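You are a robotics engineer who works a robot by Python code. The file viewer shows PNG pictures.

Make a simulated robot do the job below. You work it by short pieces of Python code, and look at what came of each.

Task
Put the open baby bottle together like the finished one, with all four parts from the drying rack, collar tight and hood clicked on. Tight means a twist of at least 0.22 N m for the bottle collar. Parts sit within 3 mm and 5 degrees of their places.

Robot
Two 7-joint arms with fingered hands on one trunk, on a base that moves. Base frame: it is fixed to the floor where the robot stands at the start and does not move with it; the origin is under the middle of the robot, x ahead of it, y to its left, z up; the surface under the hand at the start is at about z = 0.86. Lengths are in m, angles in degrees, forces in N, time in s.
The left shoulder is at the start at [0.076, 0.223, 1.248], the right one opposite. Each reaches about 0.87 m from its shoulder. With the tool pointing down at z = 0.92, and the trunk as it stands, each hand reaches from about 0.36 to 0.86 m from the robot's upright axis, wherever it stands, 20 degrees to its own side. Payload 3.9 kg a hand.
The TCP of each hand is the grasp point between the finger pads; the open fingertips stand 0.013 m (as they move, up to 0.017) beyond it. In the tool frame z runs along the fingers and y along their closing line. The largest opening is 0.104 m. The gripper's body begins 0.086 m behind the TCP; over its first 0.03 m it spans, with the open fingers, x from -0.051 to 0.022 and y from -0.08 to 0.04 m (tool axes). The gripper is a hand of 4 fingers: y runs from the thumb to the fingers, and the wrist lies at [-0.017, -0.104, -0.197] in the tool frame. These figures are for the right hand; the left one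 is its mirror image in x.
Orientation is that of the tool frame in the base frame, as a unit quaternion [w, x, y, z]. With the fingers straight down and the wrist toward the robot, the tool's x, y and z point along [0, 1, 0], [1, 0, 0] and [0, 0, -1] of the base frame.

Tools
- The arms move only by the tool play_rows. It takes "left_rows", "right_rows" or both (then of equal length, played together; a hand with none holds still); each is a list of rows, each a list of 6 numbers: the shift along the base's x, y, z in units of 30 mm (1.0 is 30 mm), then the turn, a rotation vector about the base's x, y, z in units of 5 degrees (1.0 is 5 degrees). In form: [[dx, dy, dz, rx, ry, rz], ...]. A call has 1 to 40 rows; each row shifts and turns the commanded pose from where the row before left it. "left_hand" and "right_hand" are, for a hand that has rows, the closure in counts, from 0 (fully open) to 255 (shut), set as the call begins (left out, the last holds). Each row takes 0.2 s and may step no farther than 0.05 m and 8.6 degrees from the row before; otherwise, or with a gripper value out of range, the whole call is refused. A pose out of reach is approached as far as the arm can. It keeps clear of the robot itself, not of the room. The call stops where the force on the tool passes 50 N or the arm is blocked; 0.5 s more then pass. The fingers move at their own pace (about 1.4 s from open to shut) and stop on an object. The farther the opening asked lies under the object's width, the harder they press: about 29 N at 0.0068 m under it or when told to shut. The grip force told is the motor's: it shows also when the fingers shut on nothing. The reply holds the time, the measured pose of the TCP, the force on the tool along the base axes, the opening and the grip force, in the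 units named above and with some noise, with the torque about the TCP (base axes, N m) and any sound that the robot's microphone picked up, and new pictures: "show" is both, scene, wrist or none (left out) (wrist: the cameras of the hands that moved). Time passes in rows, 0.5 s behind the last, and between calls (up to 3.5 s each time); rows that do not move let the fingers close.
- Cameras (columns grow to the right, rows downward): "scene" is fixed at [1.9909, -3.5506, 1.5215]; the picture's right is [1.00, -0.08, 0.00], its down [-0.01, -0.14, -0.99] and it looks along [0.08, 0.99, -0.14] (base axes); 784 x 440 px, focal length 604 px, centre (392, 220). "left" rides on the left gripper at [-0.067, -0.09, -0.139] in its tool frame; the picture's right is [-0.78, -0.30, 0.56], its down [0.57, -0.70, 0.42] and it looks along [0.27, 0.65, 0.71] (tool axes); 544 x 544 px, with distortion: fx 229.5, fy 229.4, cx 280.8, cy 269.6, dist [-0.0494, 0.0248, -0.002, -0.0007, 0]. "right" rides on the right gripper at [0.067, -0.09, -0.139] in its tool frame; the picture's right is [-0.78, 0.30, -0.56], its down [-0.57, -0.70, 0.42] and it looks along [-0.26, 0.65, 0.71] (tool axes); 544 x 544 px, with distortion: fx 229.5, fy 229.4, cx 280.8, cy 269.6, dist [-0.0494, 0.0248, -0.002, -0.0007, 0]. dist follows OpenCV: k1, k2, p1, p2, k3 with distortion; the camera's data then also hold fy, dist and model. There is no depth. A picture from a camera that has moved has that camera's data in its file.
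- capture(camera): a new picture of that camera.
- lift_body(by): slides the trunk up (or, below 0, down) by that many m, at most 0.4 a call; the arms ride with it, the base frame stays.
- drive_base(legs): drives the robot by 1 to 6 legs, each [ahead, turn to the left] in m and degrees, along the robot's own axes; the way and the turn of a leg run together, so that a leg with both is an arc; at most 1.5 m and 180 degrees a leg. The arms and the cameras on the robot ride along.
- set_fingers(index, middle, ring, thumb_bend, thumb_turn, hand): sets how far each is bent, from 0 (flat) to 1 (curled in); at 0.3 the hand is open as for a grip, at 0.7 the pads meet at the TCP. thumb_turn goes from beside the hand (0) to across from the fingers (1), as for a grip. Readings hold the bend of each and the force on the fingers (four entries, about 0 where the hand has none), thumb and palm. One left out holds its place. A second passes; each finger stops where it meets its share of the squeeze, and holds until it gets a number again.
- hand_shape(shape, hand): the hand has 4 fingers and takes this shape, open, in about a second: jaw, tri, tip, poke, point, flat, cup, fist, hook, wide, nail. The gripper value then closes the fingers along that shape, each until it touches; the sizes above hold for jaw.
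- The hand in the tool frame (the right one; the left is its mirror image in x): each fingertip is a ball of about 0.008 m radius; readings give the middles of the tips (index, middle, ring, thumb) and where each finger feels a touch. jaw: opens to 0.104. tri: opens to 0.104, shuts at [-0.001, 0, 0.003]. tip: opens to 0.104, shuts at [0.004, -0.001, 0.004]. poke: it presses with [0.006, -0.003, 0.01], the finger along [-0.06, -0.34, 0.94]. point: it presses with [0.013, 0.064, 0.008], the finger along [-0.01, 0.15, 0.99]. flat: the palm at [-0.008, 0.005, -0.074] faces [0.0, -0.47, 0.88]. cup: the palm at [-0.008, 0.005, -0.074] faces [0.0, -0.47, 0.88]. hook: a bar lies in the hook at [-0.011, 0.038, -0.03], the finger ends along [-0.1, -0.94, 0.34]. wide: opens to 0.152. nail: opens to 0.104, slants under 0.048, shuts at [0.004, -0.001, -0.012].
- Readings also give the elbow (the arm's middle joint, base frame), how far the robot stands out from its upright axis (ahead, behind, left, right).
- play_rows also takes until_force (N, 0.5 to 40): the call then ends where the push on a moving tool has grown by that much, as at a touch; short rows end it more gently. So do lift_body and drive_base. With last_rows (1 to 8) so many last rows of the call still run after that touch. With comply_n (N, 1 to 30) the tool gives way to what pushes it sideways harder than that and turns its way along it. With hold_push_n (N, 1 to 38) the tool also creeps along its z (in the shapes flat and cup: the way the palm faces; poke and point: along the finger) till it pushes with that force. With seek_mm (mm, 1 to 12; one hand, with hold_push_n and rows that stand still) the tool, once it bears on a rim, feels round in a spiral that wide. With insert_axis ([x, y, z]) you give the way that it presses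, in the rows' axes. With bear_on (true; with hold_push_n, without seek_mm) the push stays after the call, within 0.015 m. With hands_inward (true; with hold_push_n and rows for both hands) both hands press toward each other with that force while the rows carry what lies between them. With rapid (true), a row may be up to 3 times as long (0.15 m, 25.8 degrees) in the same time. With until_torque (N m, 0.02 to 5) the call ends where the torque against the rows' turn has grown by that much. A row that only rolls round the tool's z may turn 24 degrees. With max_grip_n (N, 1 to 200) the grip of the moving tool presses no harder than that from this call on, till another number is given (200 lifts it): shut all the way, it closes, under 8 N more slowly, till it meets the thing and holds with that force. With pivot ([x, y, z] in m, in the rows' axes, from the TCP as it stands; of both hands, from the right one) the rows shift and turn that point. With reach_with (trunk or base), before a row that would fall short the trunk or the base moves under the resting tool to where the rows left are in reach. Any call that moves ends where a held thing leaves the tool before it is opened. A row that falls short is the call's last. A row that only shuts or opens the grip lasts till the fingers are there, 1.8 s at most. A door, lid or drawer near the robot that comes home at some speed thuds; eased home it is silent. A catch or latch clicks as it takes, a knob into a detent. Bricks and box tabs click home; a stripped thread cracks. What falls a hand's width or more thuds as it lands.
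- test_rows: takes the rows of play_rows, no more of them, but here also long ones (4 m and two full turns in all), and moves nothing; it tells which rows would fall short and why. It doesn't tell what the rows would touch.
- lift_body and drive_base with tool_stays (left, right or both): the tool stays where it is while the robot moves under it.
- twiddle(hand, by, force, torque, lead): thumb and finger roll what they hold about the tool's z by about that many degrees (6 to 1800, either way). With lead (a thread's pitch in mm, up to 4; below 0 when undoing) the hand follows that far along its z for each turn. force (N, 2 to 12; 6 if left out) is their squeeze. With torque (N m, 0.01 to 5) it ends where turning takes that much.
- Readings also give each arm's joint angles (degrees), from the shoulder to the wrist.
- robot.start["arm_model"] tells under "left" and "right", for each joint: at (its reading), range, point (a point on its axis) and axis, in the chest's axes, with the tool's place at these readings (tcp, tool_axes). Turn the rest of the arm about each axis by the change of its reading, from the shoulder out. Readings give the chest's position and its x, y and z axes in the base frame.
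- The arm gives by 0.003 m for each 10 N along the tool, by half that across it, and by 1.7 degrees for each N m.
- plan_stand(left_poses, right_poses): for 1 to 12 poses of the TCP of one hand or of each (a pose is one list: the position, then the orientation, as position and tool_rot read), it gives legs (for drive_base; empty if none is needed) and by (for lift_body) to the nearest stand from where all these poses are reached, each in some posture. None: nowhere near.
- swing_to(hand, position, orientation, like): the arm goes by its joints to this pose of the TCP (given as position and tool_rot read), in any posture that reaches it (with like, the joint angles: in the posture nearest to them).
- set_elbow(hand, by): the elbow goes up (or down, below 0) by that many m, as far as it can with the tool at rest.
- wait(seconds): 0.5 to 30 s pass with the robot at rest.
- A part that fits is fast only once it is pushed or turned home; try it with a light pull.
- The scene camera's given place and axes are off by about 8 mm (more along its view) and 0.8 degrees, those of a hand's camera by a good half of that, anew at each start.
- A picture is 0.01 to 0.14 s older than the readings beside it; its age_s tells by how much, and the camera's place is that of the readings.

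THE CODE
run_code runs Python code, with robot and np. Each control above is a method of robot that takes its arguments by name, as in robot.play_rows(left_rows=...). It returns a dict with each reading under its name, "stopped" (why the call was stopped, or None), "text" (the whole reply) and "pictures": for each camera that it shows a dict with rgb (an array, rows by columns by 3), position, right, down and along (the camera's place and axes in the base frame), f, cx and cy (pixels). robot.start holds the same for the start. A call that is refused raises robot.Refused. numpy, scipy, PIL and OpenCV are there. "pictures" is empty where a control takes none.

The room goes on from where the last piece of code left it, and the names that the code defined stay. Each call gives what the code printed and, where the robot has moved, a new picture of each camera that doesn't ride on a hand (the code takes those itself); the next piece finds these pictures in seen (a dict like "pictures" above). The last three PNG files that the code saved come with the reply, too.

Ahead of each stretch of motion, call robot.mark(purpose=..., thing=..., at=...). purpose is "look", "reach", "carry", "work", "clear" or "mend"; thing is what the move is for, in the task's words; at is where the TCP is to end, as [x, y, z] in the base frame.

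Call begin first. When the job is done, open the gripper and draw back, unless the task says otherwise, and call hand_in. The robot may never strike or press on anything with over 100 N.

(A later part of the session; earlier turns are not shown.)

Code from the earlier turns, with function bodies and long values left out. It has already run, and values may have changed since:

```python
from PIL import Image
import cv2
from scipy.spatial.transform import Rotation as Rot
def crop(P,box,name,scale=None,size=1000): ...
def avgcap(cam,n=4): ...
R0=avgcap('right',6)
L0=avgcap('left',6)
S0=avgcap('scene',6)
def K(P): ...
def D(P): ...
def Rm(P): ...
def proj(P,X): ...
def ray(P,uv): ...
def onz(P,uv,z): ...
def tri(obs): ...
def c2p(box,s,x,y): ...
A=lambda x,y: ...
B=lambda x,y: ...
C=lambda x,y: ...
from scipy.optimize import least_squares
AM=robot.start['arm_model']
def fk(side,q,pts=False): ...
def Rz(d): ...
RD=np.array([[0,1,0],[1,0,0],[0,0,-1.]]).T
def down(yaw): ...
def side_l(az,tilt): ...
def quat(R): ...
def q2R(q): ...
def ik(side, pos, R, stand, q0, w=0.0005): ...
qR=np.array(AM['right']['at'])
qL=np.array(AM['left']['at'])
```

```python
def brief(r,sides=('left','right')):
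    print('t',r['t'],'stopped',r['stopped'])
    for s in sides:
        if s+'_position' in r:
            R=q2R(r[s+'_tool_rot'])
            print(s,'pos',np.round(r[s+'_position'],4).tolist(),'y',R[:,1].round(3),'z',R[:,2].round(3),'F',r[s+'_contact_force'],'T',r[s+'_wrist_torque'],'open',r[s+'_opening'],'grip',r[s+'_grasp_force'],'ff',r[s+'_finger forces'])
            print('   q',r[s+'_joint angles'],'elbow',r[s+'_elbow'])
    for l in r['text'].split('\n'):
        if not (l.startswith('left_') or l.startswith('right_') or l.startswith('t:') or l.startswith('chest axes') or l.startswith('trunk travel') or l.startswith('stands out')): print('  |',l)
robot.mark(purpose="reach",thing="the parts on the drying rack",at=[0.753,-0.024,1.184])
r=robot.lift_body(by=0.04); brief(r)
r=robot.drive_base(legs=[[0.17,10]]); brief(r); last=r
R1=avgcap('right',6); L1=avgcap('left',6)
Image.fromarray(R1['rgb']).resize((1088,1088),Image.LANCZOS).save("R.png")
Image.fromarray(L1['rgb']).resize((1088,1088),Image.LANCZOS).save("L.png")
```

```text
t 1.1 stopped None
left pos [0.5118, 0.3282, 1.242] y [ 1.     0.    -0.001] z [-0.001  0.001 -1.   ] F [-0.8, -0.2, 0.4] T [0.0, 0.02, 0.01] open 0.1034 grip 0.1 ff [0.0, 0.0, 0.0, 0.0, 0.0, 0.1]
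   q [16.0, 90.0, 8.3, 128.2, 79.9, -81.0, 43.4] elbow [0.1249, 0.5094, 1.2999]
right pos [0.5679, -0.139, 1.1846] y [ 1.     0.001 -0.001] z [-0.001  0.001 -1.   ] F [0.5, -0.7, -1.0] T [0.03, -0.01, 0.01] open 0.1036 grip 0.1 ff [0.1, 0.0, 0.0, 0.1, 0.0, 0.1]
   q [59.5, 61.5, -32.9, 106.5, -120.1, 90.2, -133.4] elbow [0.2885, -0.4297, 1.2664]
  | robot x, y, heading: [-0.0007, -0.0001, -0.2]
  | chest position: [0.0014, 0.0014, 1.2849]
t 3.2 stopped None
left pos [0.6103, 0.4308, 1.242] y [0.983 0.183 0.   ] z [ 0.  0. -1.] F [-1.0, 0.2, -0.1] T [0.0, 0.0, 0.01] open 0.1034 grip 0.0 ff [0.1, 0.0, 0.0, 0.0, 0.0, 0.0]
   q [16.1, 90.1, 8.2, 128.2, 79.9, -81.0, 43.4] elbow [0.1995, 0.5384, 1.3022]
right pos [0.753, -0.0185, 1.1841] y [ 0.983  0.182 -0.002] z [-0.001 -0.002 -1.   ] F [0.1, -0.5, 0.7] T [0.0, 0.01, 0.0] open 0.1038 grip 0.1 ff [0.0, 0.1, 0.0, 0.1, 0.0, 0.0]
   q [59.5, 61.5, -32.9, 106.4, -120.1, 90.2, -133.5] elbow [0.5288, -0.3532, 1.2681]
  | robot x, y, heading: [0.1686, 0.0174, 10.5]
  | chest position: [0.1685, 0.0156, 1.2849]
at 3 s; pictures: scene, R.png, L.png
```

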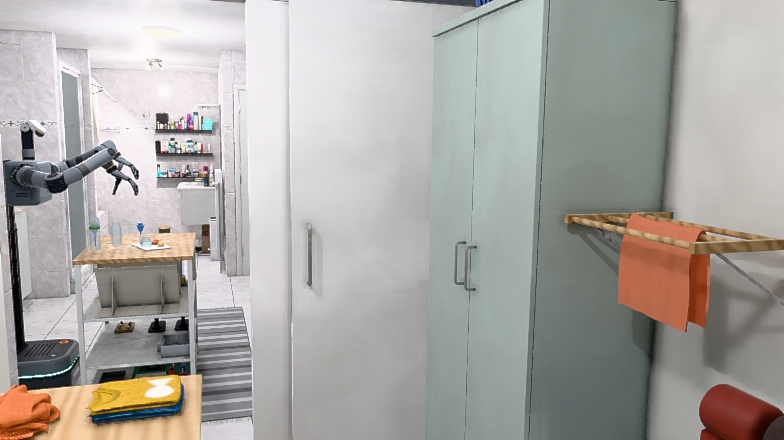

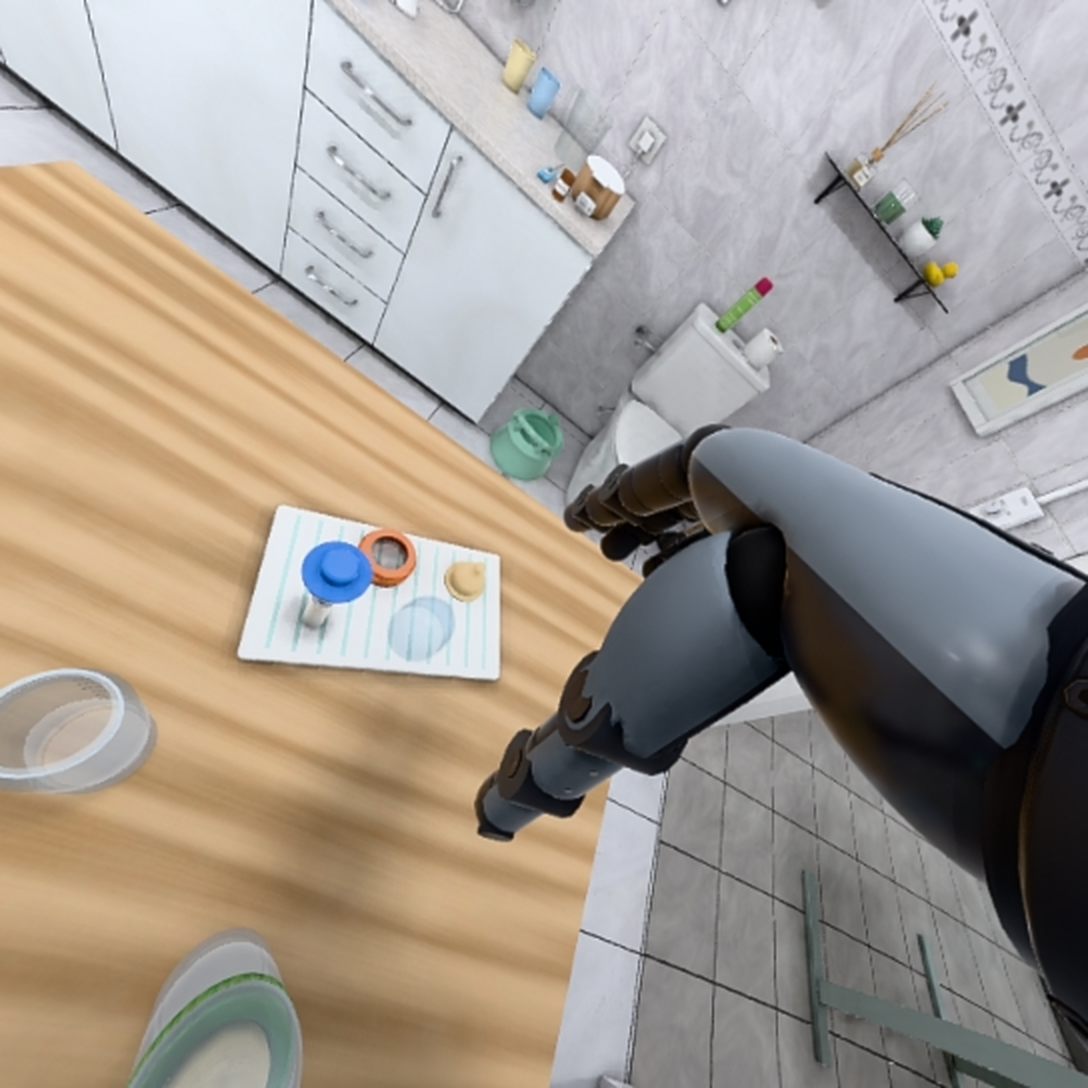

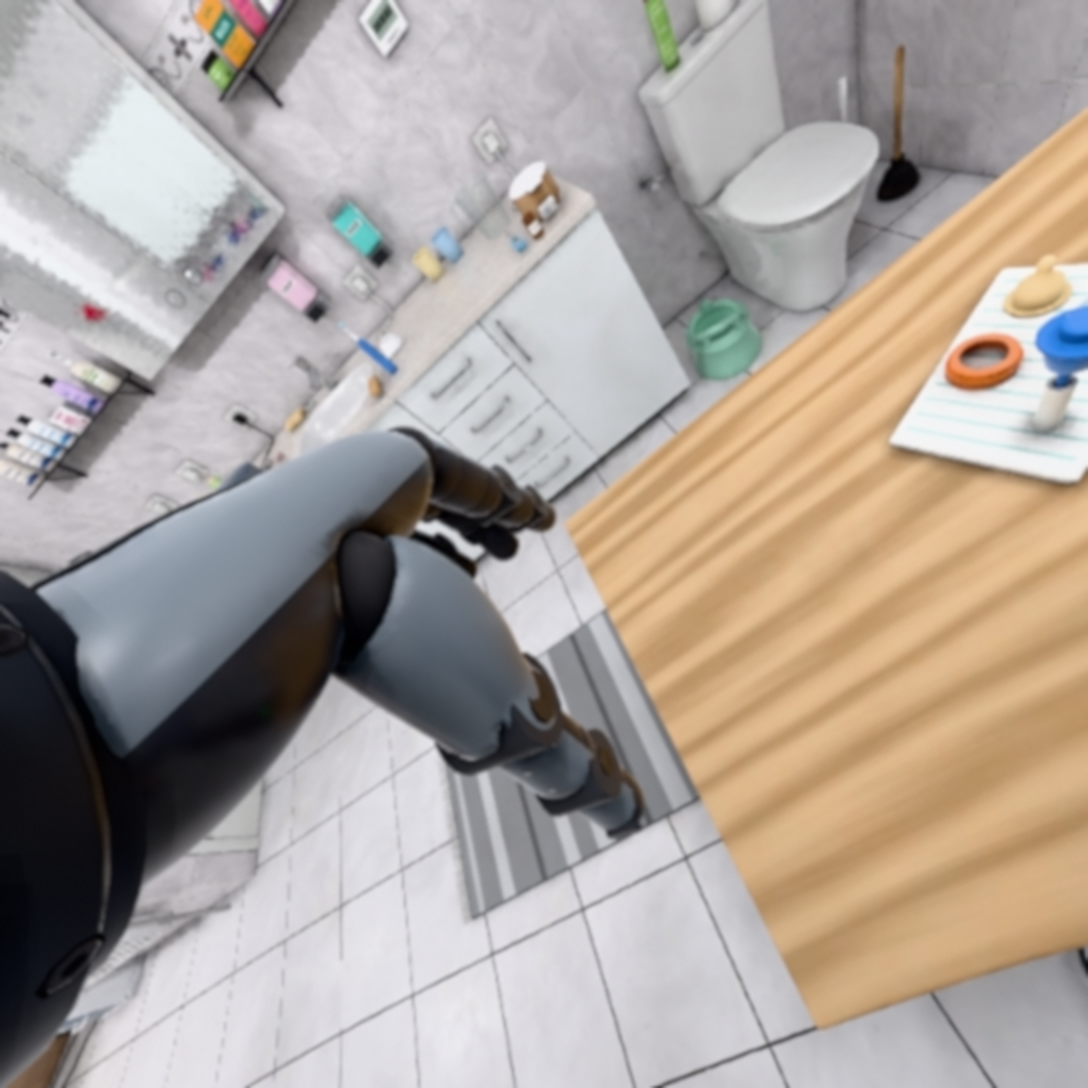

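```python
crop(R1,(110,240,260,350),'a.png',8)
crop(R1,(0,320,100,410),'b.png',10)
crop(L1,(434,115,544,250),'c.png',8)
```

```text
at 3 s; pictures: a.png, b.png, c.png
```

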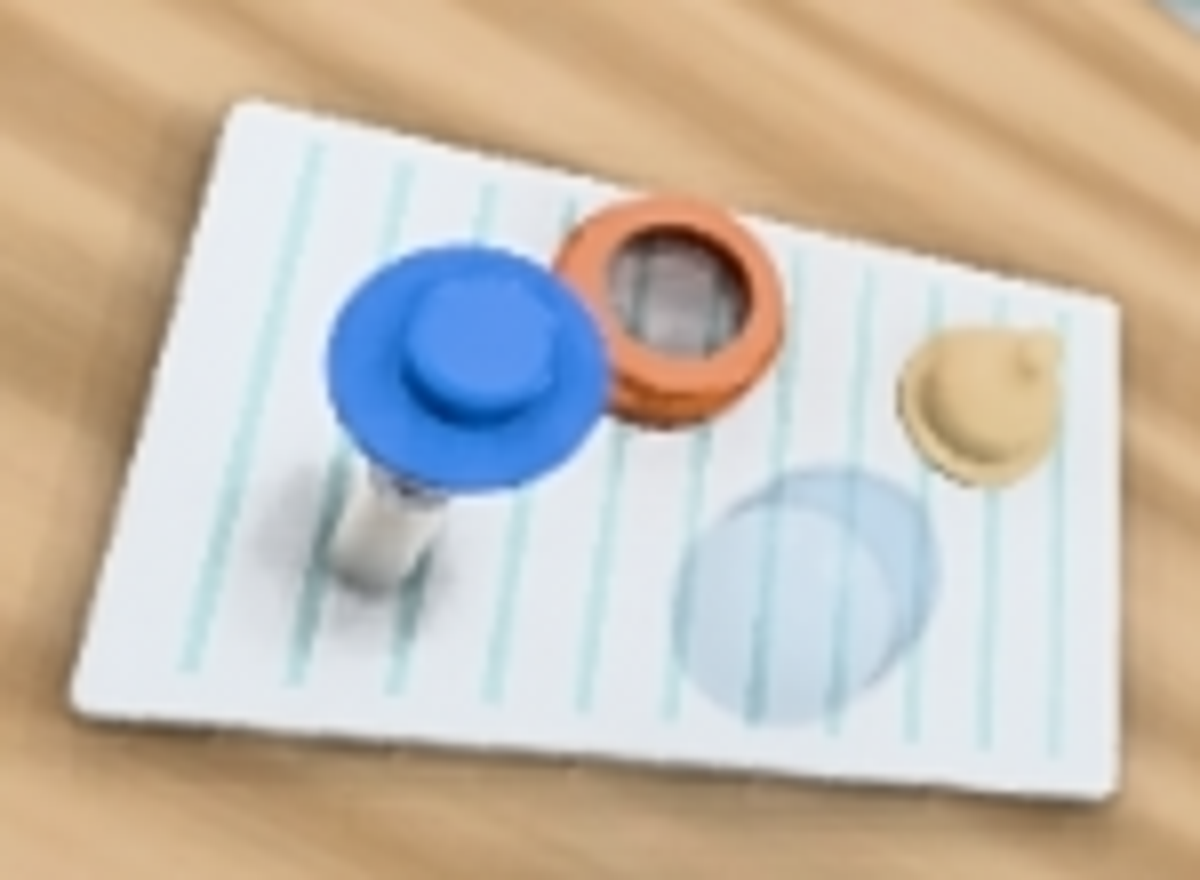

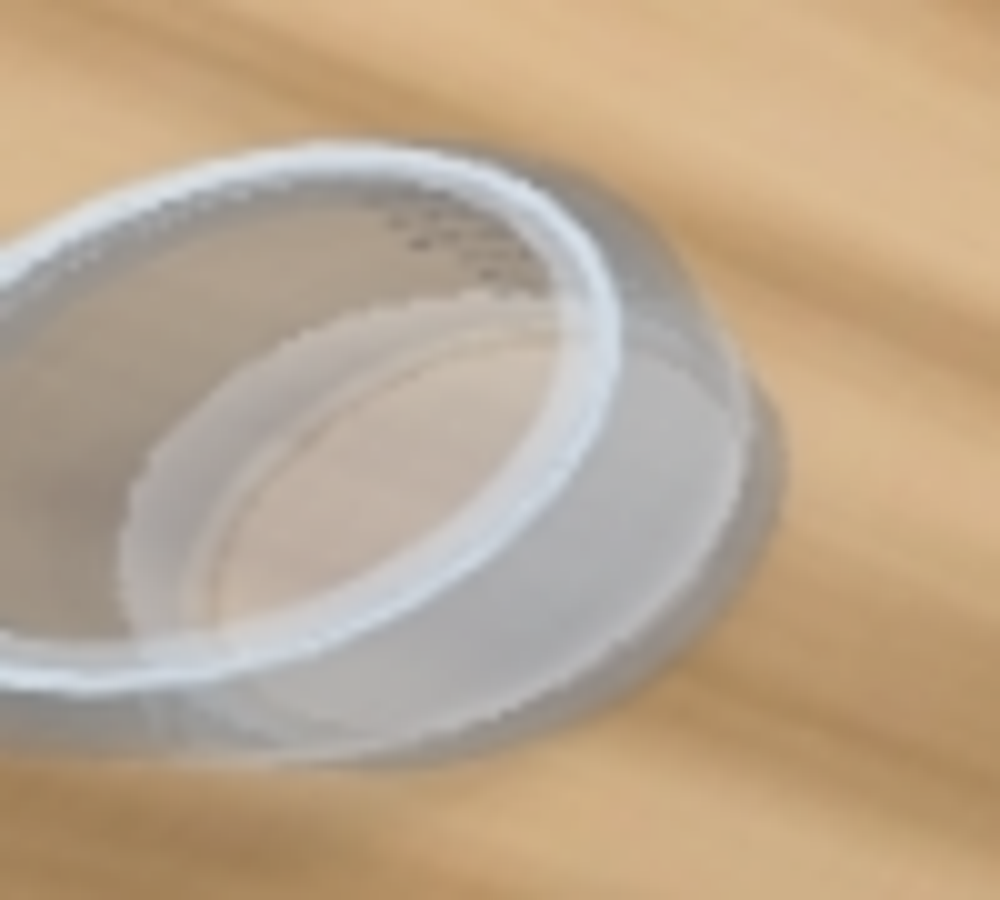

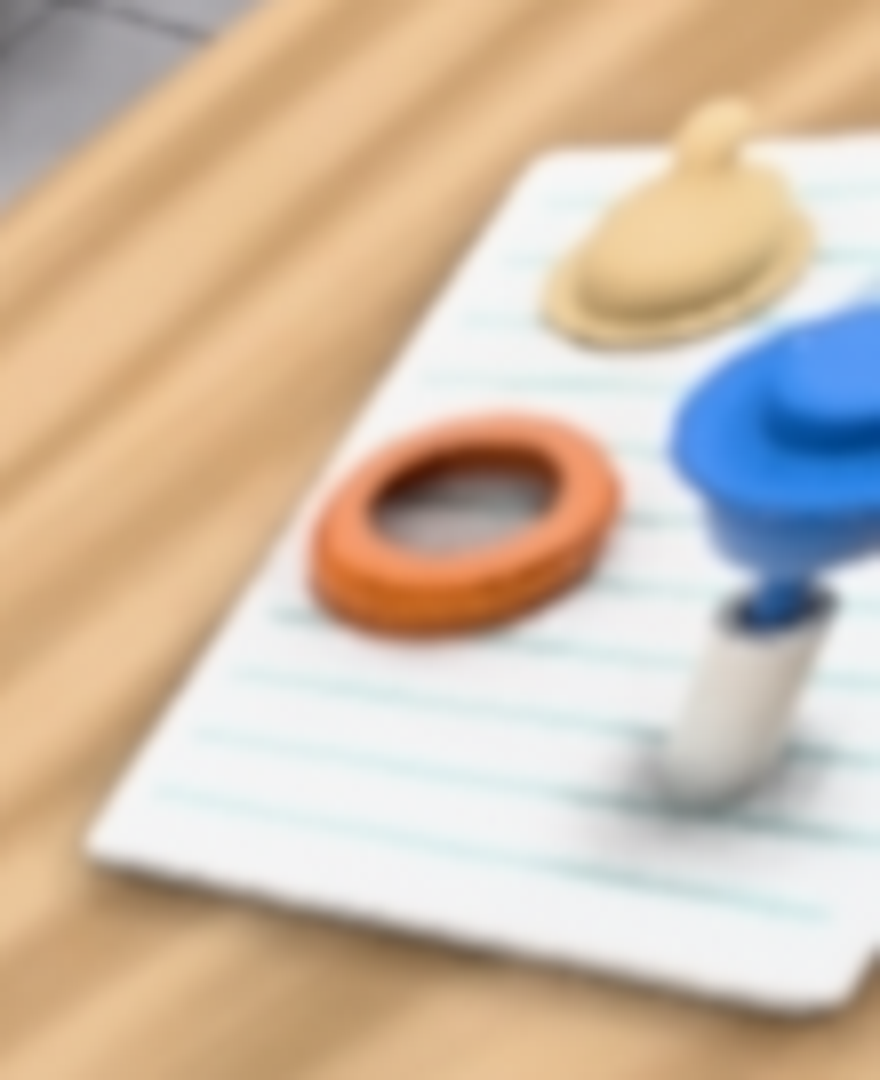

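```python
A1=lambda x,y:c2p((110,240),8,x,y); B1=lambda x,y:c2p((0,320),10,x,y); C1=lambda x,y:c2p((434,115),8,x,y)
np.set_printoptions(precision=4,suppress=True,linewidth=170)
def fitcirc(obs,x0,fixz=None,fixr=None):
    rays=[(P['position'],ray(P,uv)) for P,uvs in obs for uv in uvs]
    O=np.array([o for o,d in rays]); Dd=np.array([d for o,d in rays])
    def f(x):
        z=fixz if fixz is not None else x[2]; rr=fixr if fixr is not None else x[3]
        X=O+Dd*((z-O[:,2])/Dd[:,2])[:,None]
        return (np.hypot(X[:,0]-x[0],X[:,1]-x[1])-rr)*1000
    s=least_squares(f,x0); x=s.x.copy()
    if fixz is not None: x[2]=fixz
    if fixr is not None: x[3]=fixr
    return x,round(float(np.sqrt(np.mean(s.fun**2))),2)
M=lambda f,l:[f(*p) for p in l]
print('flange',fitcirc([(R0,M(A,[(280,140),(300,103),(345,90),(480,133),(520,180),(528,220),(505,258),(440,272),(370,250),(310,205)])),(R1,M(A1,[(328,365),(365,287),(470,244),(560,275),(612,360),(585,440),(480,490),(380,458)]))],[0.8,0.09,0.98,0.024]))
print('knob',fitcirc([(R0,M(A,[(350,118),(385,97),(440,108),(485,160),(455,193),(400,182),(360,150)])),(R1,M(A1,[(408,340),(430,293),(485,273),(540,295),(557,345),(535,392),(480,408),(428,385)]))],[0.8,0.09,0.98,0.012]))
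print('collar hole',fitcirc([(R0,M(A,[(480,305),(500,283),(540,280),(595,310),(620,355),(590,383),(540,375),(495,340)])),(R1,M(A1,[(608,290),(625,245),(675,224),(730,245),(752,295),(730,342),(680,358),(628,338)]))],[0.9,0.09,0.88,0.018]))
print('collar base',fitcirc([(R0,M(A,[(426,360),(445,400),(500,442),(560,463),(605,455)])),(R1,M(A1,[(620,418),(665,428),(715,417)]))],[0.9,0.09,0.866,0.03],fixz=0.868))
print('teat flange',fitcirc([(R0,M(A,[(770,440),(860,538),(895,528),(912,500)])),(R1,M(A1,[(900,390),(915,350),(915,445),(975,487),(1030,470)]))],[0.95,0.01,0.87,0.024]))
print('hood base',fitcirc([(R0,M(A,[(595,580),(610,640),(660,682),(720,698),(770,680)])),(R1,M(A1,[(672,620),(690,555),(700,690),(775,723),(850,695)]))],[0.86,0.01,0.87,0.03]))
print('rim out',fitcirc([(R0,M(B,[(73,115),(100,77),(180,57),(280,80),(345,140),(355,180),(320,220),(250,230),(160,207),(95,160)])),(R1,M(B1,[(0,245),(150,178),(340,140),(500,168),(600,250),(622,340),(590,440),(480,565),(300,660),(100,692),(0,682)]))],[0.65,0.12,0.99,0.024]))
print('rim in',fitcirc([(R1,M(B1,[(0,292),(150,217),(340,178),(480,200),(555,280),(560,350),(510,460),(400,565),(250,625),(100,642),(0,630)]))],[0.65,0.12,0.99,0.024],fixz=0.99))
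print('bottle base',fitcirc([(R0,M(B,[(150,450),(200,487),(280,503),(350,490),(390,450)])),(R1,M(B1,[(770,400),(790,470),(760,580),(650,680),(500,755)]))],[0.65,0.12,0.86,0.03]))
for n,a,c in [('teat tip',A(887,380),A1(1040,352)),('peg base',A(320,540),A1(368,558)),('peg top',A(360,368),A1(410,470)),
 ('rack1',A(112,168),A1(237,95)),('rack2',A(72,625),A1(68,708)),('rack3',A(1010,785),A1(1118,797)),('rack4',A(947,408),A1(1120,300))]:
    print(n,*tri([(R0,a),(R1,c)]))
```

```text
flange (array([0.7955, 0.0837, 0.9878, 0.024 ]), 0.61)
knob (array([0.7967, 0.0844, 0.996 , 0.0128]), 0.37)
collar hole (array([0.8855, 0.0805, 0.8921, 0.0183]), 0.86)
collar base (array([0.8887, 0.0815, 0.868 , 0.0292]), 1.51)
teat flange (array([0.9302, 0.0034, 0.8747, 0.0231]), 0.44)
hood base (array([0.847 , 0.0057, 0.8734, 0.0266]), 0.28)
rim out (array([0.6447, 0.1135, 0.9954, 0.0242]), 0.65)
rim in (array([0.6442, 0.1157, 0.99  , 0.0209]), 0.3)
bottle base (array([0.6438, 0.1133, 0.8705, 0.0292]), 0.46)
teat tip [0.9284 0.0042 0.9177] [np.float64(0.0008737692062850618), np.float64(0.0008737692062849604)]
peg base [0.7944 0.0834 0.8715] [np.float64(0.00016899059083897873), np.float64(0.00016899059083899946)]
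peg top [0.7932 0.0837 0.934 ] [np.float64(0.00029133609938922873), np.float64(0.00029133609938916005)]
rack1 [0.8565 0.1878 0.8692] [np.float64(5.251136181639036e-06), np.float64(5.251136181729266e-06)]
rack2 [0.7335 0.1013 0.8712] [np.float64(0.0006842467479169684), np.float64(0.0006842467479169788)]
rack3 [ 0.8714 -0.0931  0.8719] [np.float64(0.0012964151604806708), np.float64(0.0012964151604805665)]
rack4 [ 0.9924 -0.0062  0.8727] [np.float64(0.0013775813914105746), np.float64(0.0013775813914106369)]
at 3 s; pictures: none, as the robot has not moved
```

```python
from scipy.sparse import lil_matrix
def virt(P,az,el,f=420,W=1000,H=900):
    a=np.array([np.cos(np.radians(az))*np.cos(np.radians(el)),np.sin(np.radians(az))*np.cos(np.radians(el)),np.sin(np.radians(el))])
    rt=np.array([np.sin(np.radians(az)),-np.cos(np.radians(az)),0]); dn=np.cross(a,rt)
    u,v=np.meshgrid(np.arange(W),np.arange(H))
    d=a+((u-W/2)/f)[...,None]*rt+((v-H/2)/f)[...,None]*dn
    d=d.reshape(-1,3); uv=proj(P,P['position']+d)
    c=d@Rm(P).T; bad=(c[:,2]<=0.05)|(np.hypot(c[:,0],c[:,1])/np.maximum(c[:,2],1e-6)>1.9); uv[bad]=-100
    mp=uv.reshape(H,W,2).astype(np.float32)
    im=cv2.remap(P['rgb'],mp[...,0],mp[...,1],cv2.INTER_CUBIC)
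    return im,mp
handmask={}
pr=np.array([(555,510),(720,415),(1088,570),(1088,1088),(1030,1088),(960,890),(780,690),(500,850),(465,800),(590,640),(630,580)])/2
m=np.full((544,544),255,np.uint8); cv2.fillPoly(m,[pr.astype(np.int32)],0); handmask['right']=cv2.erode(m,np.ones((15,15),np.uint8),borderValue=0)
pl=np.array([(565,515),(410,415),(0,560),(0,1088),(60,1050),(160,880),(340,700),(630,850),(655,800),(520,630),(480,580)])/2
m=np.full((544,544),255,np.uint8); cv2.fillPoly(m,[pl.astype(np.int32)],0); handmask['left']=cv2.erode(m,np.ones((15,15),np.uint8),borderValue=0)
views={'R0':(R0,'right'),'R1':(R1,'right'),'L0':(L0,'left'),'L1':(L1,'left')}
sift=cv2.SIFT_create(contrastThreshold=0.015)
feats={}
def getfe(n):
    if n in feats: return feats[n]
    P,s=views[n]; uvs=[]; des=[]
    for az,el in [(0,-25),(-70,-30),(70,-30),(0,-89.9)]:
        im,mp=virt(P,az,el,f=380,W=760,H=760)
        mk=cv2.remap(handmask[s],mp[...,0],mp[...,1],cv2.INTER_NEAREST)
        g=cv2.cvtColor(im,cv2.COLOR_RGB2GRAY)
        if s=='right': g=cv2.GaussianBlur(g,(0,0),0.9)
        kp,de=sift.detectAndCompute(g,mk)
        pts=np.array([k.pt for k in kp],np.float32).reshape(-1,2)-0.25
        from scipy.ndimage import map_coordinates
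        uv=np.stack([map_coordinates(mp[...,i],[pts[:,1],pts[:,0]],order=1) for i in range(2)],1) if len(kp) else np.zeros((0,2))
        sz=np.array([k.size for k in kp]); ok=sz<14
        uvs.append(uv[ok]); des.append(de[ok] if len(kp) else None)
    feats[n]=(uvs,des); return feats[n]
def rays(P,uv):
    n=cv2.undistortPointsIter(np.array(uv,float).reshape(-1,1,2),K(P),D(P),None,None,(3,50,1e-9))[:,0]
    d=np.c_[n,np.ones(len(n))]; return d/np.linalg.norm(d,axis=1)[:,None]
matches={}
def match(a,b):
    out=[]; Pa,Pb=views[a][0],views[b][0]
    for ua,da,ub,db in zip(*getfe(a),*getfe(b)):
        if da is None or db is None or len(ua)<3 or len(ub)<3: continue
        for m1,m2 in cv2.BFMatcher().knnMatch(da,db,k=2):
            if m1.distance<0.75*m2.distance: out.append(np.r_[ua[m1.queryIdx],ub[m1.trainIdx]])
    if not out: return np.zeros((0,4))
    o=np.unique(np.round(np.array(out),2),axis=0)
    ra=rays(Pa,o[:,:2])@Rm(Pa); rb=rays(Pb,o[:,2:])@Rm(Pb); t=Pb['position']-Pa['position']; t/=np.linalg.norm(t)
    n=np.cross(t,ra); e=np.sum(n*rb,1)/np.linalg.norm(n,axis=1)
    return o[np.abs(e)<0.03]
import itertools
for a,b in itertools.combinations(views,2):
    matches[a,b]=match(a,b); print(a,b,len(matches[a,b]))
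def corr(P,x):
    Q=dict(P); R=Rm(P); Rn=Rot.from_rotvec(x[:3]).as_matrix().T@R
    Q['right'],Q['down'],Q['along']=Rn; Q['position']=P['position']+R.T@x[3:6]; return Q
manual={}
def calib(verbose=True,extra=None):
    names=list(views); prs=[(a,b,rays(views[a][0],o[:,:2]),rays(views[b][0],o[:,2:]),w) for dct,w in ((matches,1),(manual,2)) for (a,b),o in dct.items() if len(o)>0]
    def poses(x):
        out={}
        for i,n in enumerate(names):
            P,s=views[n]; Q=corr(P,(x[:6] if s=='right' else x[6:12])+x[12+6*i:18+6*i]); out[n]=Q
        return out
    sg=np.r_[[np.radians(.3)]*3,[.003]*3]; sv=np.r_[[np.radians(.05)]*3,[.0003]*3]
    sig=np.r_[sg,sg,np.tile(sv,len(names))]
    def epi(x):
        ps=poses(x); res=[]
        for a,b,ra,rb,w in prs:
            A_=ra@Rm(ps[a]); B_=rb@Rm(ps[b]); t=ps[b]['position']-ps[a]['position']
            na=np.cross(t,A_); nb=np.cross(t,B_)
            res.append(w*np.sum(na*B_,1)/np.sqrt(np.sum(na**2,1)+np.sum(nb**2,1))*229.5/0.35)
        return np.concatenate(res)
    def f(z):
        x=z*sig; e=epi(x); e=np.sign(e)*np.sqrt(2*np.log1p(e*e/2))
        return np.r_[e,z,extra(x,poses(x)) if extra else []]
    s0=least_squares(lambda z:np.r_[np.arcsinh(epi(z*sig)/4),z],np.zeros(len(sig)))
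    s=least_squares(f,s0.x); x=s.x*sig
    sd=np.sqrt(np.diag(np.linalg.inv(s.jac.T@s.jac)))*sig
    if verbose:
        print('median |e| px',np.median(np.abs(epi(x)))*.35,'before',np.median(np.abs(epi(0*x)))*.35)
        for n,k in (('right',0),('left',6)): print(n,'rot',np.degrees(x[k:k+3]).round(2),'+-',np.degrees(sd[k:k+3]).round(2),'t mm',(x[k+3:k+6]*1000).round(1),'+-',(sd[k+3:k+6]*1000).round(1))
        print('per view',{n:(np.degrees(np.linalg.norm(x[12+6*i:15+6*i])).round(2).item(),(1000*np.linalg.norm(x[15+6*i:18+6*i])).round(1).item()) for i,n in enumerate(names)})
    return {'right':x[:6],'left':x[6:12]},poses(x)
off,V=calib()
```

```text
R0 R1 184
R0 L0 50
R0 L1 36
R1 L0 38
R1 L1 57
L0 L1 211
median |e| px 0.1869947257694067 before 0.5698688920846038
right rot [0.71 0.07 0.1 ] +- [0.15 0.18 0.14] t mm [-1.8 -0.6  2.1] +- [2.4 2.2 2.3]
left rot [0.16 0.23 0.35] +- [0.16 0.15 0.16] t mm [ 0.3 -1.9 -2.3] +- [2. 2. 2.]
per view {'R0': (0.04, 0.2), 'R1': (0.05, 0.3), 'L0': (0.05, 0.0), 'L1': (0.05, 0.0)}
at 3 s; pictures: none, as the robot has not moved
```

```python
tracks={
 'rack1':{'R0':A(112,168),'R1':A1(237,95),'L0':C(68,632),'L1':C1(80,850)},
 'rack2':{'R0':A(72,625),'R1':A1(68,708),'L0':C(490,665),'L1':C1(838,1020)},
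 'rack3':{'R0':A(1010,785),'R1':A1(1118,797),'L0':C(725,86)},
 'rack4':{'R0':A(947,408),'R1':A1(1120,300),'L0':C(297,142),'L1':C1(535,152)},
 'teat':{'R0':A(887,380),'R1':A1(1040,352),'L0':C(343,115),'L1':C1(715,128)},
 's1a':{'R0':A(192,208),'R1':A1(318,142),'L1':C1(152,792)},
 's1b':{'R0':A(178,608),'R1':A1(188,672),'L1':C1(830,915)},
 'knob':{'R0':A(417,145),'R1':A1(483,340),'L0':C(340,250)},
}
def mkmanual():
    manual.clear()
    for t in tracks.values():
        for a,b in itertools.combinations([n for n in views if n in t],2):
            manual[a,b]=np.vstack([manual.get((a,b),np.zeros((0,4))),np.r_[t[a],t[b]]])
mkmanual()
def flat(x,ps):
    z=np.array([tri([(ps[n],uv) for n,uv in tracks[k].items()])[0][2] for k in ['rack1','rack2','rack3','rack4']])
    e=[]
    for k,t in tracks.items():
        X=tri([(ps[n],uv) for n,uv in t.items()])[0]
        e+= [ (proj(ps[n],X)[0]-uv)/0.6 for n,uv in t.items()]
    return np.r_[(z-z.mean())/0.001,np.concatenate(e)]
manual.clear()
off,V=calib(extra=flat)
for k,t in tracks.items():
    X,e=tri([(V[n],uv) for n,uv in t.items()]); print(k,X,(np.array(e)*1000).round(1))
circ={
'flange':{'R0':M(A,[(280,140),(300,103),(345,90),(480,133),(520,180),(528,220),(505,258),(440,272),(370,250),(310,205)]),'R1':M(A1,[(328,365),(365,287),(470,244),(560,275),(612,360),(585,440),(480,490),(380,458)])},
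'knob':{'R0':M(A,[(350,118),(385,97),(440,108),(485,160),(455,193),(400,182),(360,150)]),'R1':M(A1,[(408,340),(430,293),(485,273),(540,295),(557,345),(535,392),(480,408),(428,385)])},
'collar hole':{'R0':M(A,[(480,305),(500,283),(540,280),(595,310),(620,355),(590,383),(540,375),(495,340)]),'R1':M(A1,[(608,290),(625,245),(675,224),(730,245),(752,295),(730,342),(680,358),(628,338)])},
'teat flange':{'R0':M(A,[(770,440),(860,538),(895,528),(912,500)]),'R1':M(A1,[(900,390),(915,350),(915,445),(975,487),(1030,470)])},
'hood base':{'R0':M(A,[(595,580),(610,640),(660,682),(720,698),(770,680)]),'R1':M(A1,[(672,620),(690,555),(700,690),(775,723),(850,695)])},
'rim':{'R0':M(B,[(73,115),(100,77),(180,57),(280,80),(345,140),(355,180),(320,220),(250,230),(160,207),(95,160)]),'R1':M(B1,[(0,245),(150,178),(340,140),(500,168),(600,250),(622,340),(590,440),(480,565),(300,660),(100,692),(0,682)])},
'bottle base':{'R0':M(B,[(150,450),(200,487),(280,503),(350,490),(390,450)]),'R1':M(B1,[(770,400),(790,470),(760,580),(650,680),(500,755)])}}
g={'flange':[0.8,0.09,0.98,0.024],'knob':[0.8,0.09,0.98,0.012],'collar hole':[0.9,0.09,0.88,0.018],'teat flange':[0.95,0.01,0.87,0.024],'hood base':[0.86,0.01,0.87,0.03],'rim':[0.65,0.12,0.99,0.024],'bottle base':[0.65,0.12,0.86,0.03]}
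def allcirc():
    for k,o in circ.items(): print(k,fitcirc([(V[n],u) for n,u in o.items()],g[k]))
allcirc()
```

```text
median |e| px 0.1883580612909298 before 0.5698688920846038
right rot [0.63 0.02 0.14] +- [0.14 0.16 0.13] t mm [-1.7 -0.8  1.1] +- [2.4 2.2 2.3]
left rot [0.06 0.15 0.34] +- [0.14 0.14 0.15] t mm [ 1.2 -2.5 -1.4] +- [2.  1.9 2.1]
per view {'R0': (0.04, 0.2), 'R1': (0.06, 0.2), 'L0': (0.04, 0.1), 'L1': (0.04, 0.0)}
rack1 [0.8587 0.1923 0.8726] [1.  0.4 0.4 1. ]
rack2 [0.7362 0.1056 0.8731] [0.8 1.3 0.6 2.4]
rack3 [ 0.8768 -0.0879  0.8723] [0.3 0.5 0.3]
rack4 [ 0.9971 -0.0004  0.8748] [0.7 0.6 0.9 0.4]
teat [0.9325 0.0097 0.9211] [0.7 1.1 1.3 0.6]
s1a [0.8621 0.1715 0.8764] [0.2 0.3 0.3]
s1b [0.7556 0.0943 0.8761] [0.3 0.6 0.4]
knob [0.7969 0.0877 0.9993] [0.7 1.2 1.8]
flange (array([0.7975, 0.0874, 0.9909, 0.0239]), 0.64)
knob (array([0.7984, 0.0882, 0.9992, 0.0128]), 0.42)
collar hole (array([0.8879, 0.0852, 0.8963, 0.0182]), 0.56)
teat flange (array([0.9344, 0.0089, 0.8772, 0.0234]), 0.67)
hood base (array([0.8511, 0.0108, 0.8755, 0.0267]), 0.31)
rim (array([0.6475, 0.1168, 0.9964, 0.0242]), 0.65)
bottle base (array([0.6479, 0.1176, 0.8702, 0.0291]), 0.48)
at 3 s; pictures: none, as the robot has not moved
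```

```python
from scipy.interpolate import CubicSpline, PchipInterpolator
from scipy.spatial.transform import Slerp
def pose(side,r=None):
    r=r or last; return np.array(r[side+'_position'],float),q2R(r[side+'_tool_rot'])
def path(p0,R0_,wps,R1_=None,n=None,vmax=0.035,wmax=7.0,rot_end=1.0,rot_start=0.0):
    pts=np.array([p0]+list(wps),float); d=np.r_[0,np.cumsum(np.linalg.norm(np.diff(pts,axis=0),axis=1)+1e-9)]
    cs=PchipInterpolator(d/d[-1],pts); R1_=R0_ if R1_ is None else R1_
    rv=Rot.from_matrix(R1_@R0_.T).as_rotvec(); ang=np.degrees(np.linalg.norm(rv))
    if n is None: n=int(max(2,np.ceil(1.35*d[-1]/vmax),np.ceil(1.35*ang/wmax/(rot_end-rot_start))))
    t=np.linspace(0,1,n+1); s=0.4*t+0.6*(3*t*t-2*t**3)
    P=cs(s); sr=np.clip((s-rot_start)/(rot_end-rot_start),0,1)
    return np.c_[np.diff(P,axis=0)/0.03,np.outer(np.diff(sr),np.degrees(rv)/5)].tolist()
def cnt(w): return int(round(255*(1-w/0.104)))
def play(**k):
    global last
    r=robot.play_rows(**k); last=r
    brief(r,[s for s in ('left','right') if s+'_rows' in k]); return r
RL=side_l(-75,12)
bot=np.array([0.6477,0.117,0.932])
preL=bot-0.095*RL[:,2]
pL,RLc=pose('left'); pR,RRc=pose('right')
rowsL=path(pL,RLc,[[0.612,0.33,1.06],preL],RL,n=17,rot_end=0.92)
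rowsR=path(pR,RRc,[[0.789,0.065,1.11],[0.798,0.088,1.052]],down(10),n=17)
print(np.abs(np.array(rowsL)).max(0))
t=robot.test_rows(left_rows=rowsL,right_rows=rowsR); print(t['text'])
```

```text
[0.0642 0.6257 0.7709 1.2638 0.2866 0.0621]
every row is in reach
left fingertips at the last pose, as now bent (base frame): [[0.683, 0.216, 0.963], [0.683, 0.22, 0.94], [0.681, 0.228, 0.918], [0.567, 0.19, 0.952]]
right fingertips at the last pose, as now bent (base frame): [[0.853, 0.11, 1.049], [0.858, 0.088, 1.048], [0.863, 0.064, 1.052], [0.738, 0.078, 1.051]]
at 3 s; pictures: scene
```

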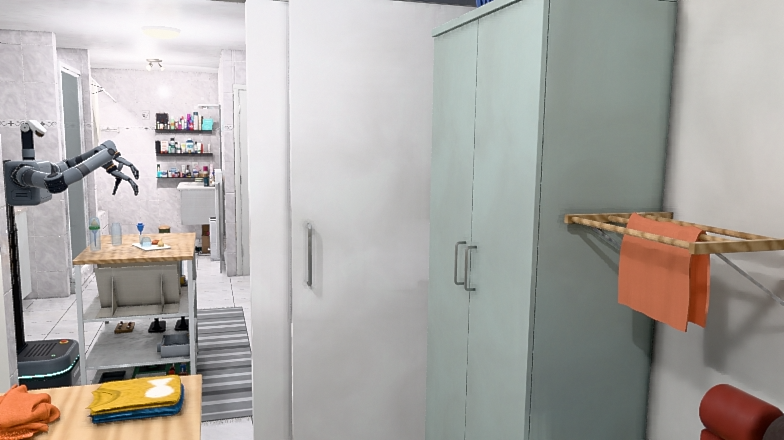

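```python
robot.mark(purpose="reach",thing="the vent on the drying rack and the open bottle",at=[0.798,0.088,1.052])
r=robot.hand_shape(shape="tri",hand="right"); print(r['right_fingertips'],r['right_opening'])
r=play(left_rows=rowsL,right_rows=rowsR,right_hand=cnt(0.046))
print(r['right_fingertips'],r['right_bend'])
R2=avgcap('right',6); L2=avgcap('left',6)
Image.fromarray(R2['rgb']).resize((1088,1088),Image.LANCZOS).save("R.png")
Image.fromarray(L2['rgb']).resize((1088,1088),Image.LANCZOS).save("L.png")
```

```text
[[0.0116, 0.0583, 0.0028], [-0.0107, 0.0606, 0.0035], [-0.0303, -0.0089, -0.0477], [0.0002, -0.0603, 0.001]] 0.1039
t 8.2 stopped None
left pos [0.6237, 0.2059, 0.9509] y [0.967 0.255 0.005] z [ 0.25  -0.945 -0.21 ] F [1.5, 0.4, 0.4] T [0.02, -0.01, 0.05] open 0.1037 grip 0.0 ff [0.0, 0.1, 0.0, 0.0, 0.1, 0.0]
   q [-14.9, 27.8, -10.5, 116.2, 89.9, -34.7, 15.4] elbow [0.1247, 0.365, 1.0288]
right pos [0.7986, 0.0877, 1.0515] y [ 0.985  0.175 -0.004] z [-0.004  0.001 -1.   ] F [0.1, 0.4, 0.2] T [0.01, -0.02, -0.03] open 0.046 grip 0.2 ff [0.0, 0.1, 0.0, 0.1, 0.1, 0.0]
   q [61.2, 40.6, -47.9, 88.5, -137.4, 79.4, -128.1] elbow [0.5632, -0.262, 1.2158]
  | left joints allow a turn about the tool's z of: [180.0, -150.0]
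  | right joints allow a turn about the tool's z of: [110.0, -30.0]
  | robot x, y, heading: [0.1685, 0.0174, 10.5]
  | chest position: [0.1685, 0.0154, 1.2854]
[[0.01, 0.0315, 0.0035], [-0.0107, 0.0314, 0.0044], [-0.0302, -0.007, -0.0526], [-0.0003, -0.0315, 0.0031]] [0.52, 0.52, 0.95, 0.51, 1.0]
at 8 s; pictures: scene, R.png, L.png
```

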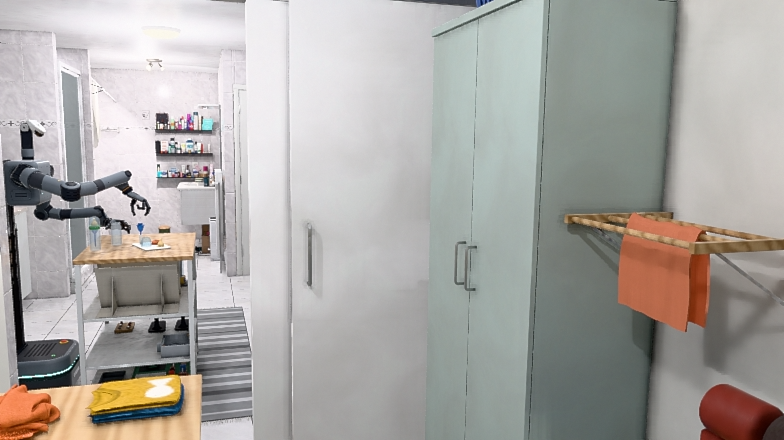

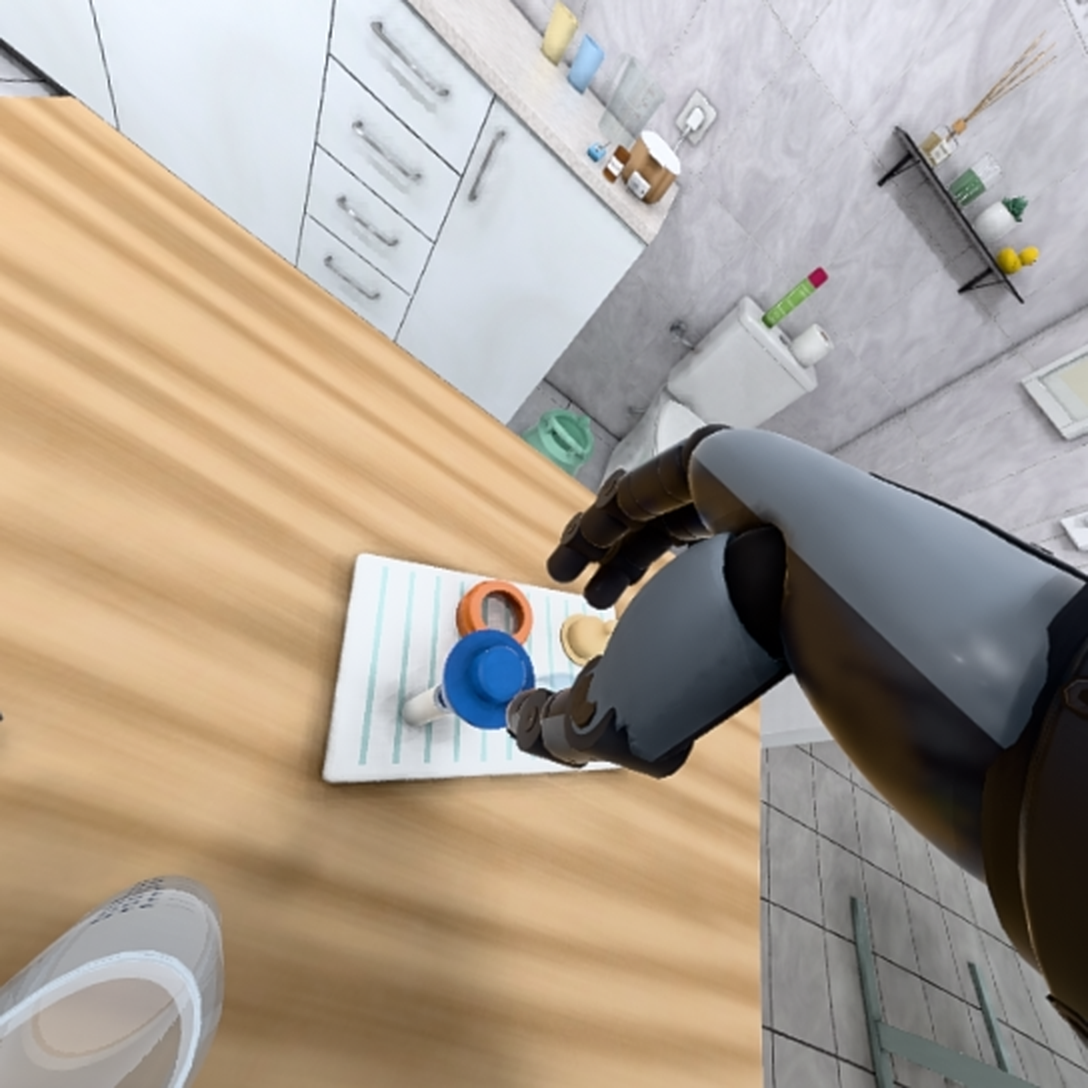

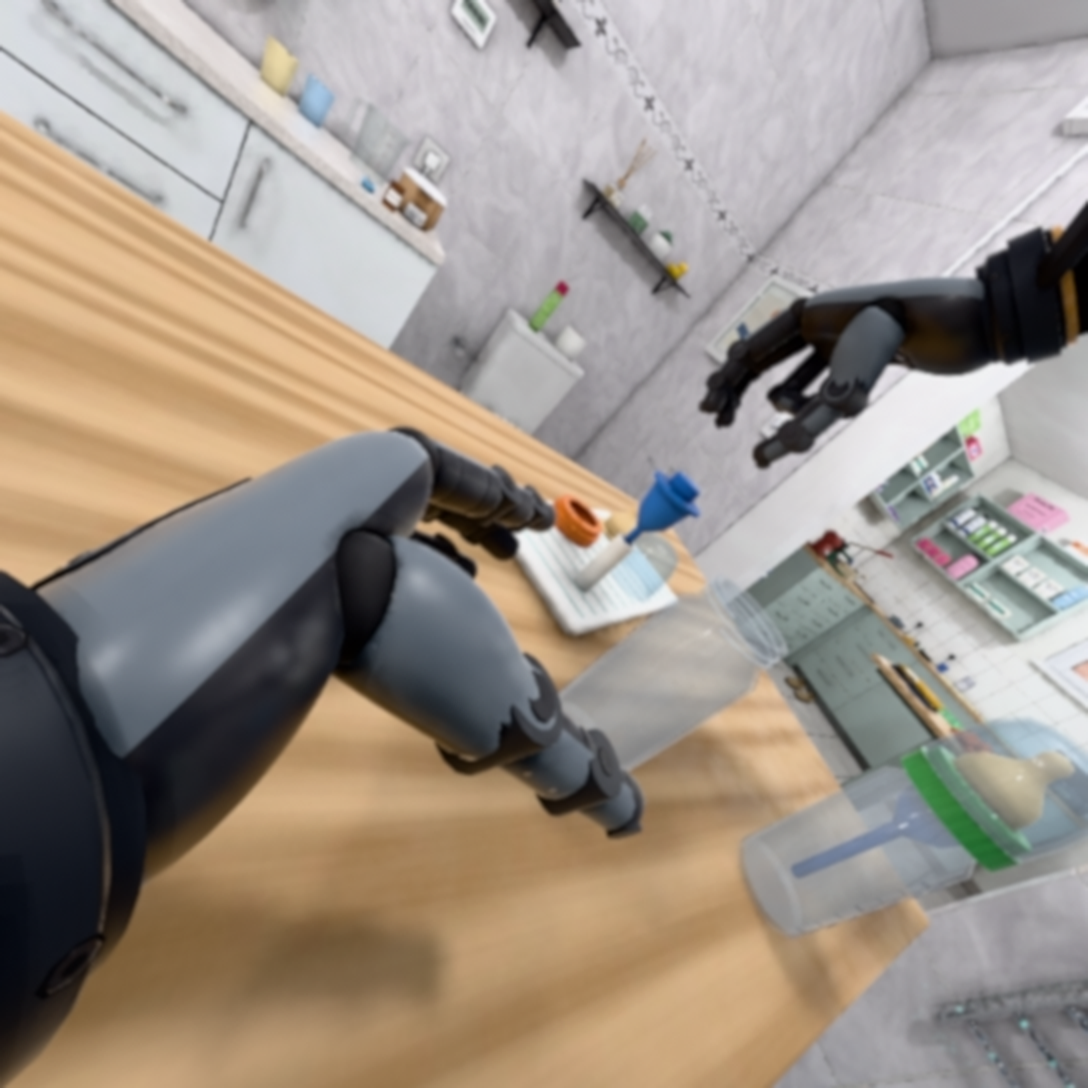

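```python
from PIL import ImageDraw
def look(P,target,span,name=None,W=1000,H=1000,draw=None):
    # upright virtual pinhole view at target; span = width in m at the target
    a=np.array(target,float)-P['position']; dist=np.linalg.norm(a); a/=dist
    rt=np.cross(a,[0,0,1.]); rt/=np.linalg.norm(rt); dn=np.cross(a,rt); f=W*dist/span
    u,v=np.meshgrid(np.arange(W),np.arange(H))
    d=(a+((u-W/2)/f)[...,None]*rt+((v-H/2)/f)[...,None]*dn).reshape(-1,3)
    mp=proj(P,P['position']+d).reshape(H,W,2).astype(np.float32)
    im=cv2.remap(P['rgb'],mp[...,0],mp[...,1],cv2.INTER_CUBIC)
    Q=dict(position=P['position'],right=rt,down=dn,along=a,f=f,cx=W/2,cy=H/2,rgb=im)
    I=Image.fromarray(im); dr=ImageDraw.Draw(I)
    for X,col in (draw or []):
        for uv in proj(Q,X): dr.ellipse([uv[0]-1.5,uv[1]-1.5,uv[0]+1.5,uv[1]+1.5],fill=col)
    if name: I.save(name)
    Q['src']=lambda x,y: tuple(mp[int(round(y)),int(round(x))].astype(float)); Q['img']=I
    return Q
def ring(c,r,n=48,R=np.eye(3)):
    t=np.linspace(0,2*np.pi,n,endpoint=False); return np.array(c)+r*np.c_[np.cos(t),np.sin(t),0*t]@R.T
views['R2']=(R2,'right'); views['L2']=(L2,'left')
def addmatches(n):
    for a in views:
        if a!=n and (a,n) not in matches and (n,a) not in matches: matches[a,n]=match(a,n)
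addmatches('R2'); addmatches('L2'); print({k:len(v) for k,v in matches.items()})
Qa=look(L2,(0.83,0.07,0.94),0.26,'a.png')
Qb=look(L2,(0.62,0.06,0.97),0.26,'b.png')
crop(R2,(150,260,330,400),'c.png',6)
```

```text
{('R0', 'R1'): 184, ('R0', 'L0'): 50, ('R0', 'L1'): 36, ('R1', 'L0'): 38, ('R1', 'L1'): 57, ('L0', 'L1'): 211, ('R0', 'R2'): 107, ('R1', 'R2'): 214, ('L0', 'R2'): 49, ('L1', 'R2'): 45, ('L2', 'R2'): 57, ('R0', 'L2'): 44, ('R1', 'L2'): 45, ('L0', 'L2'): 48, ('L1', 'L2'): 25}
at 8 s; pictures: a.png, b.png, c.png
```

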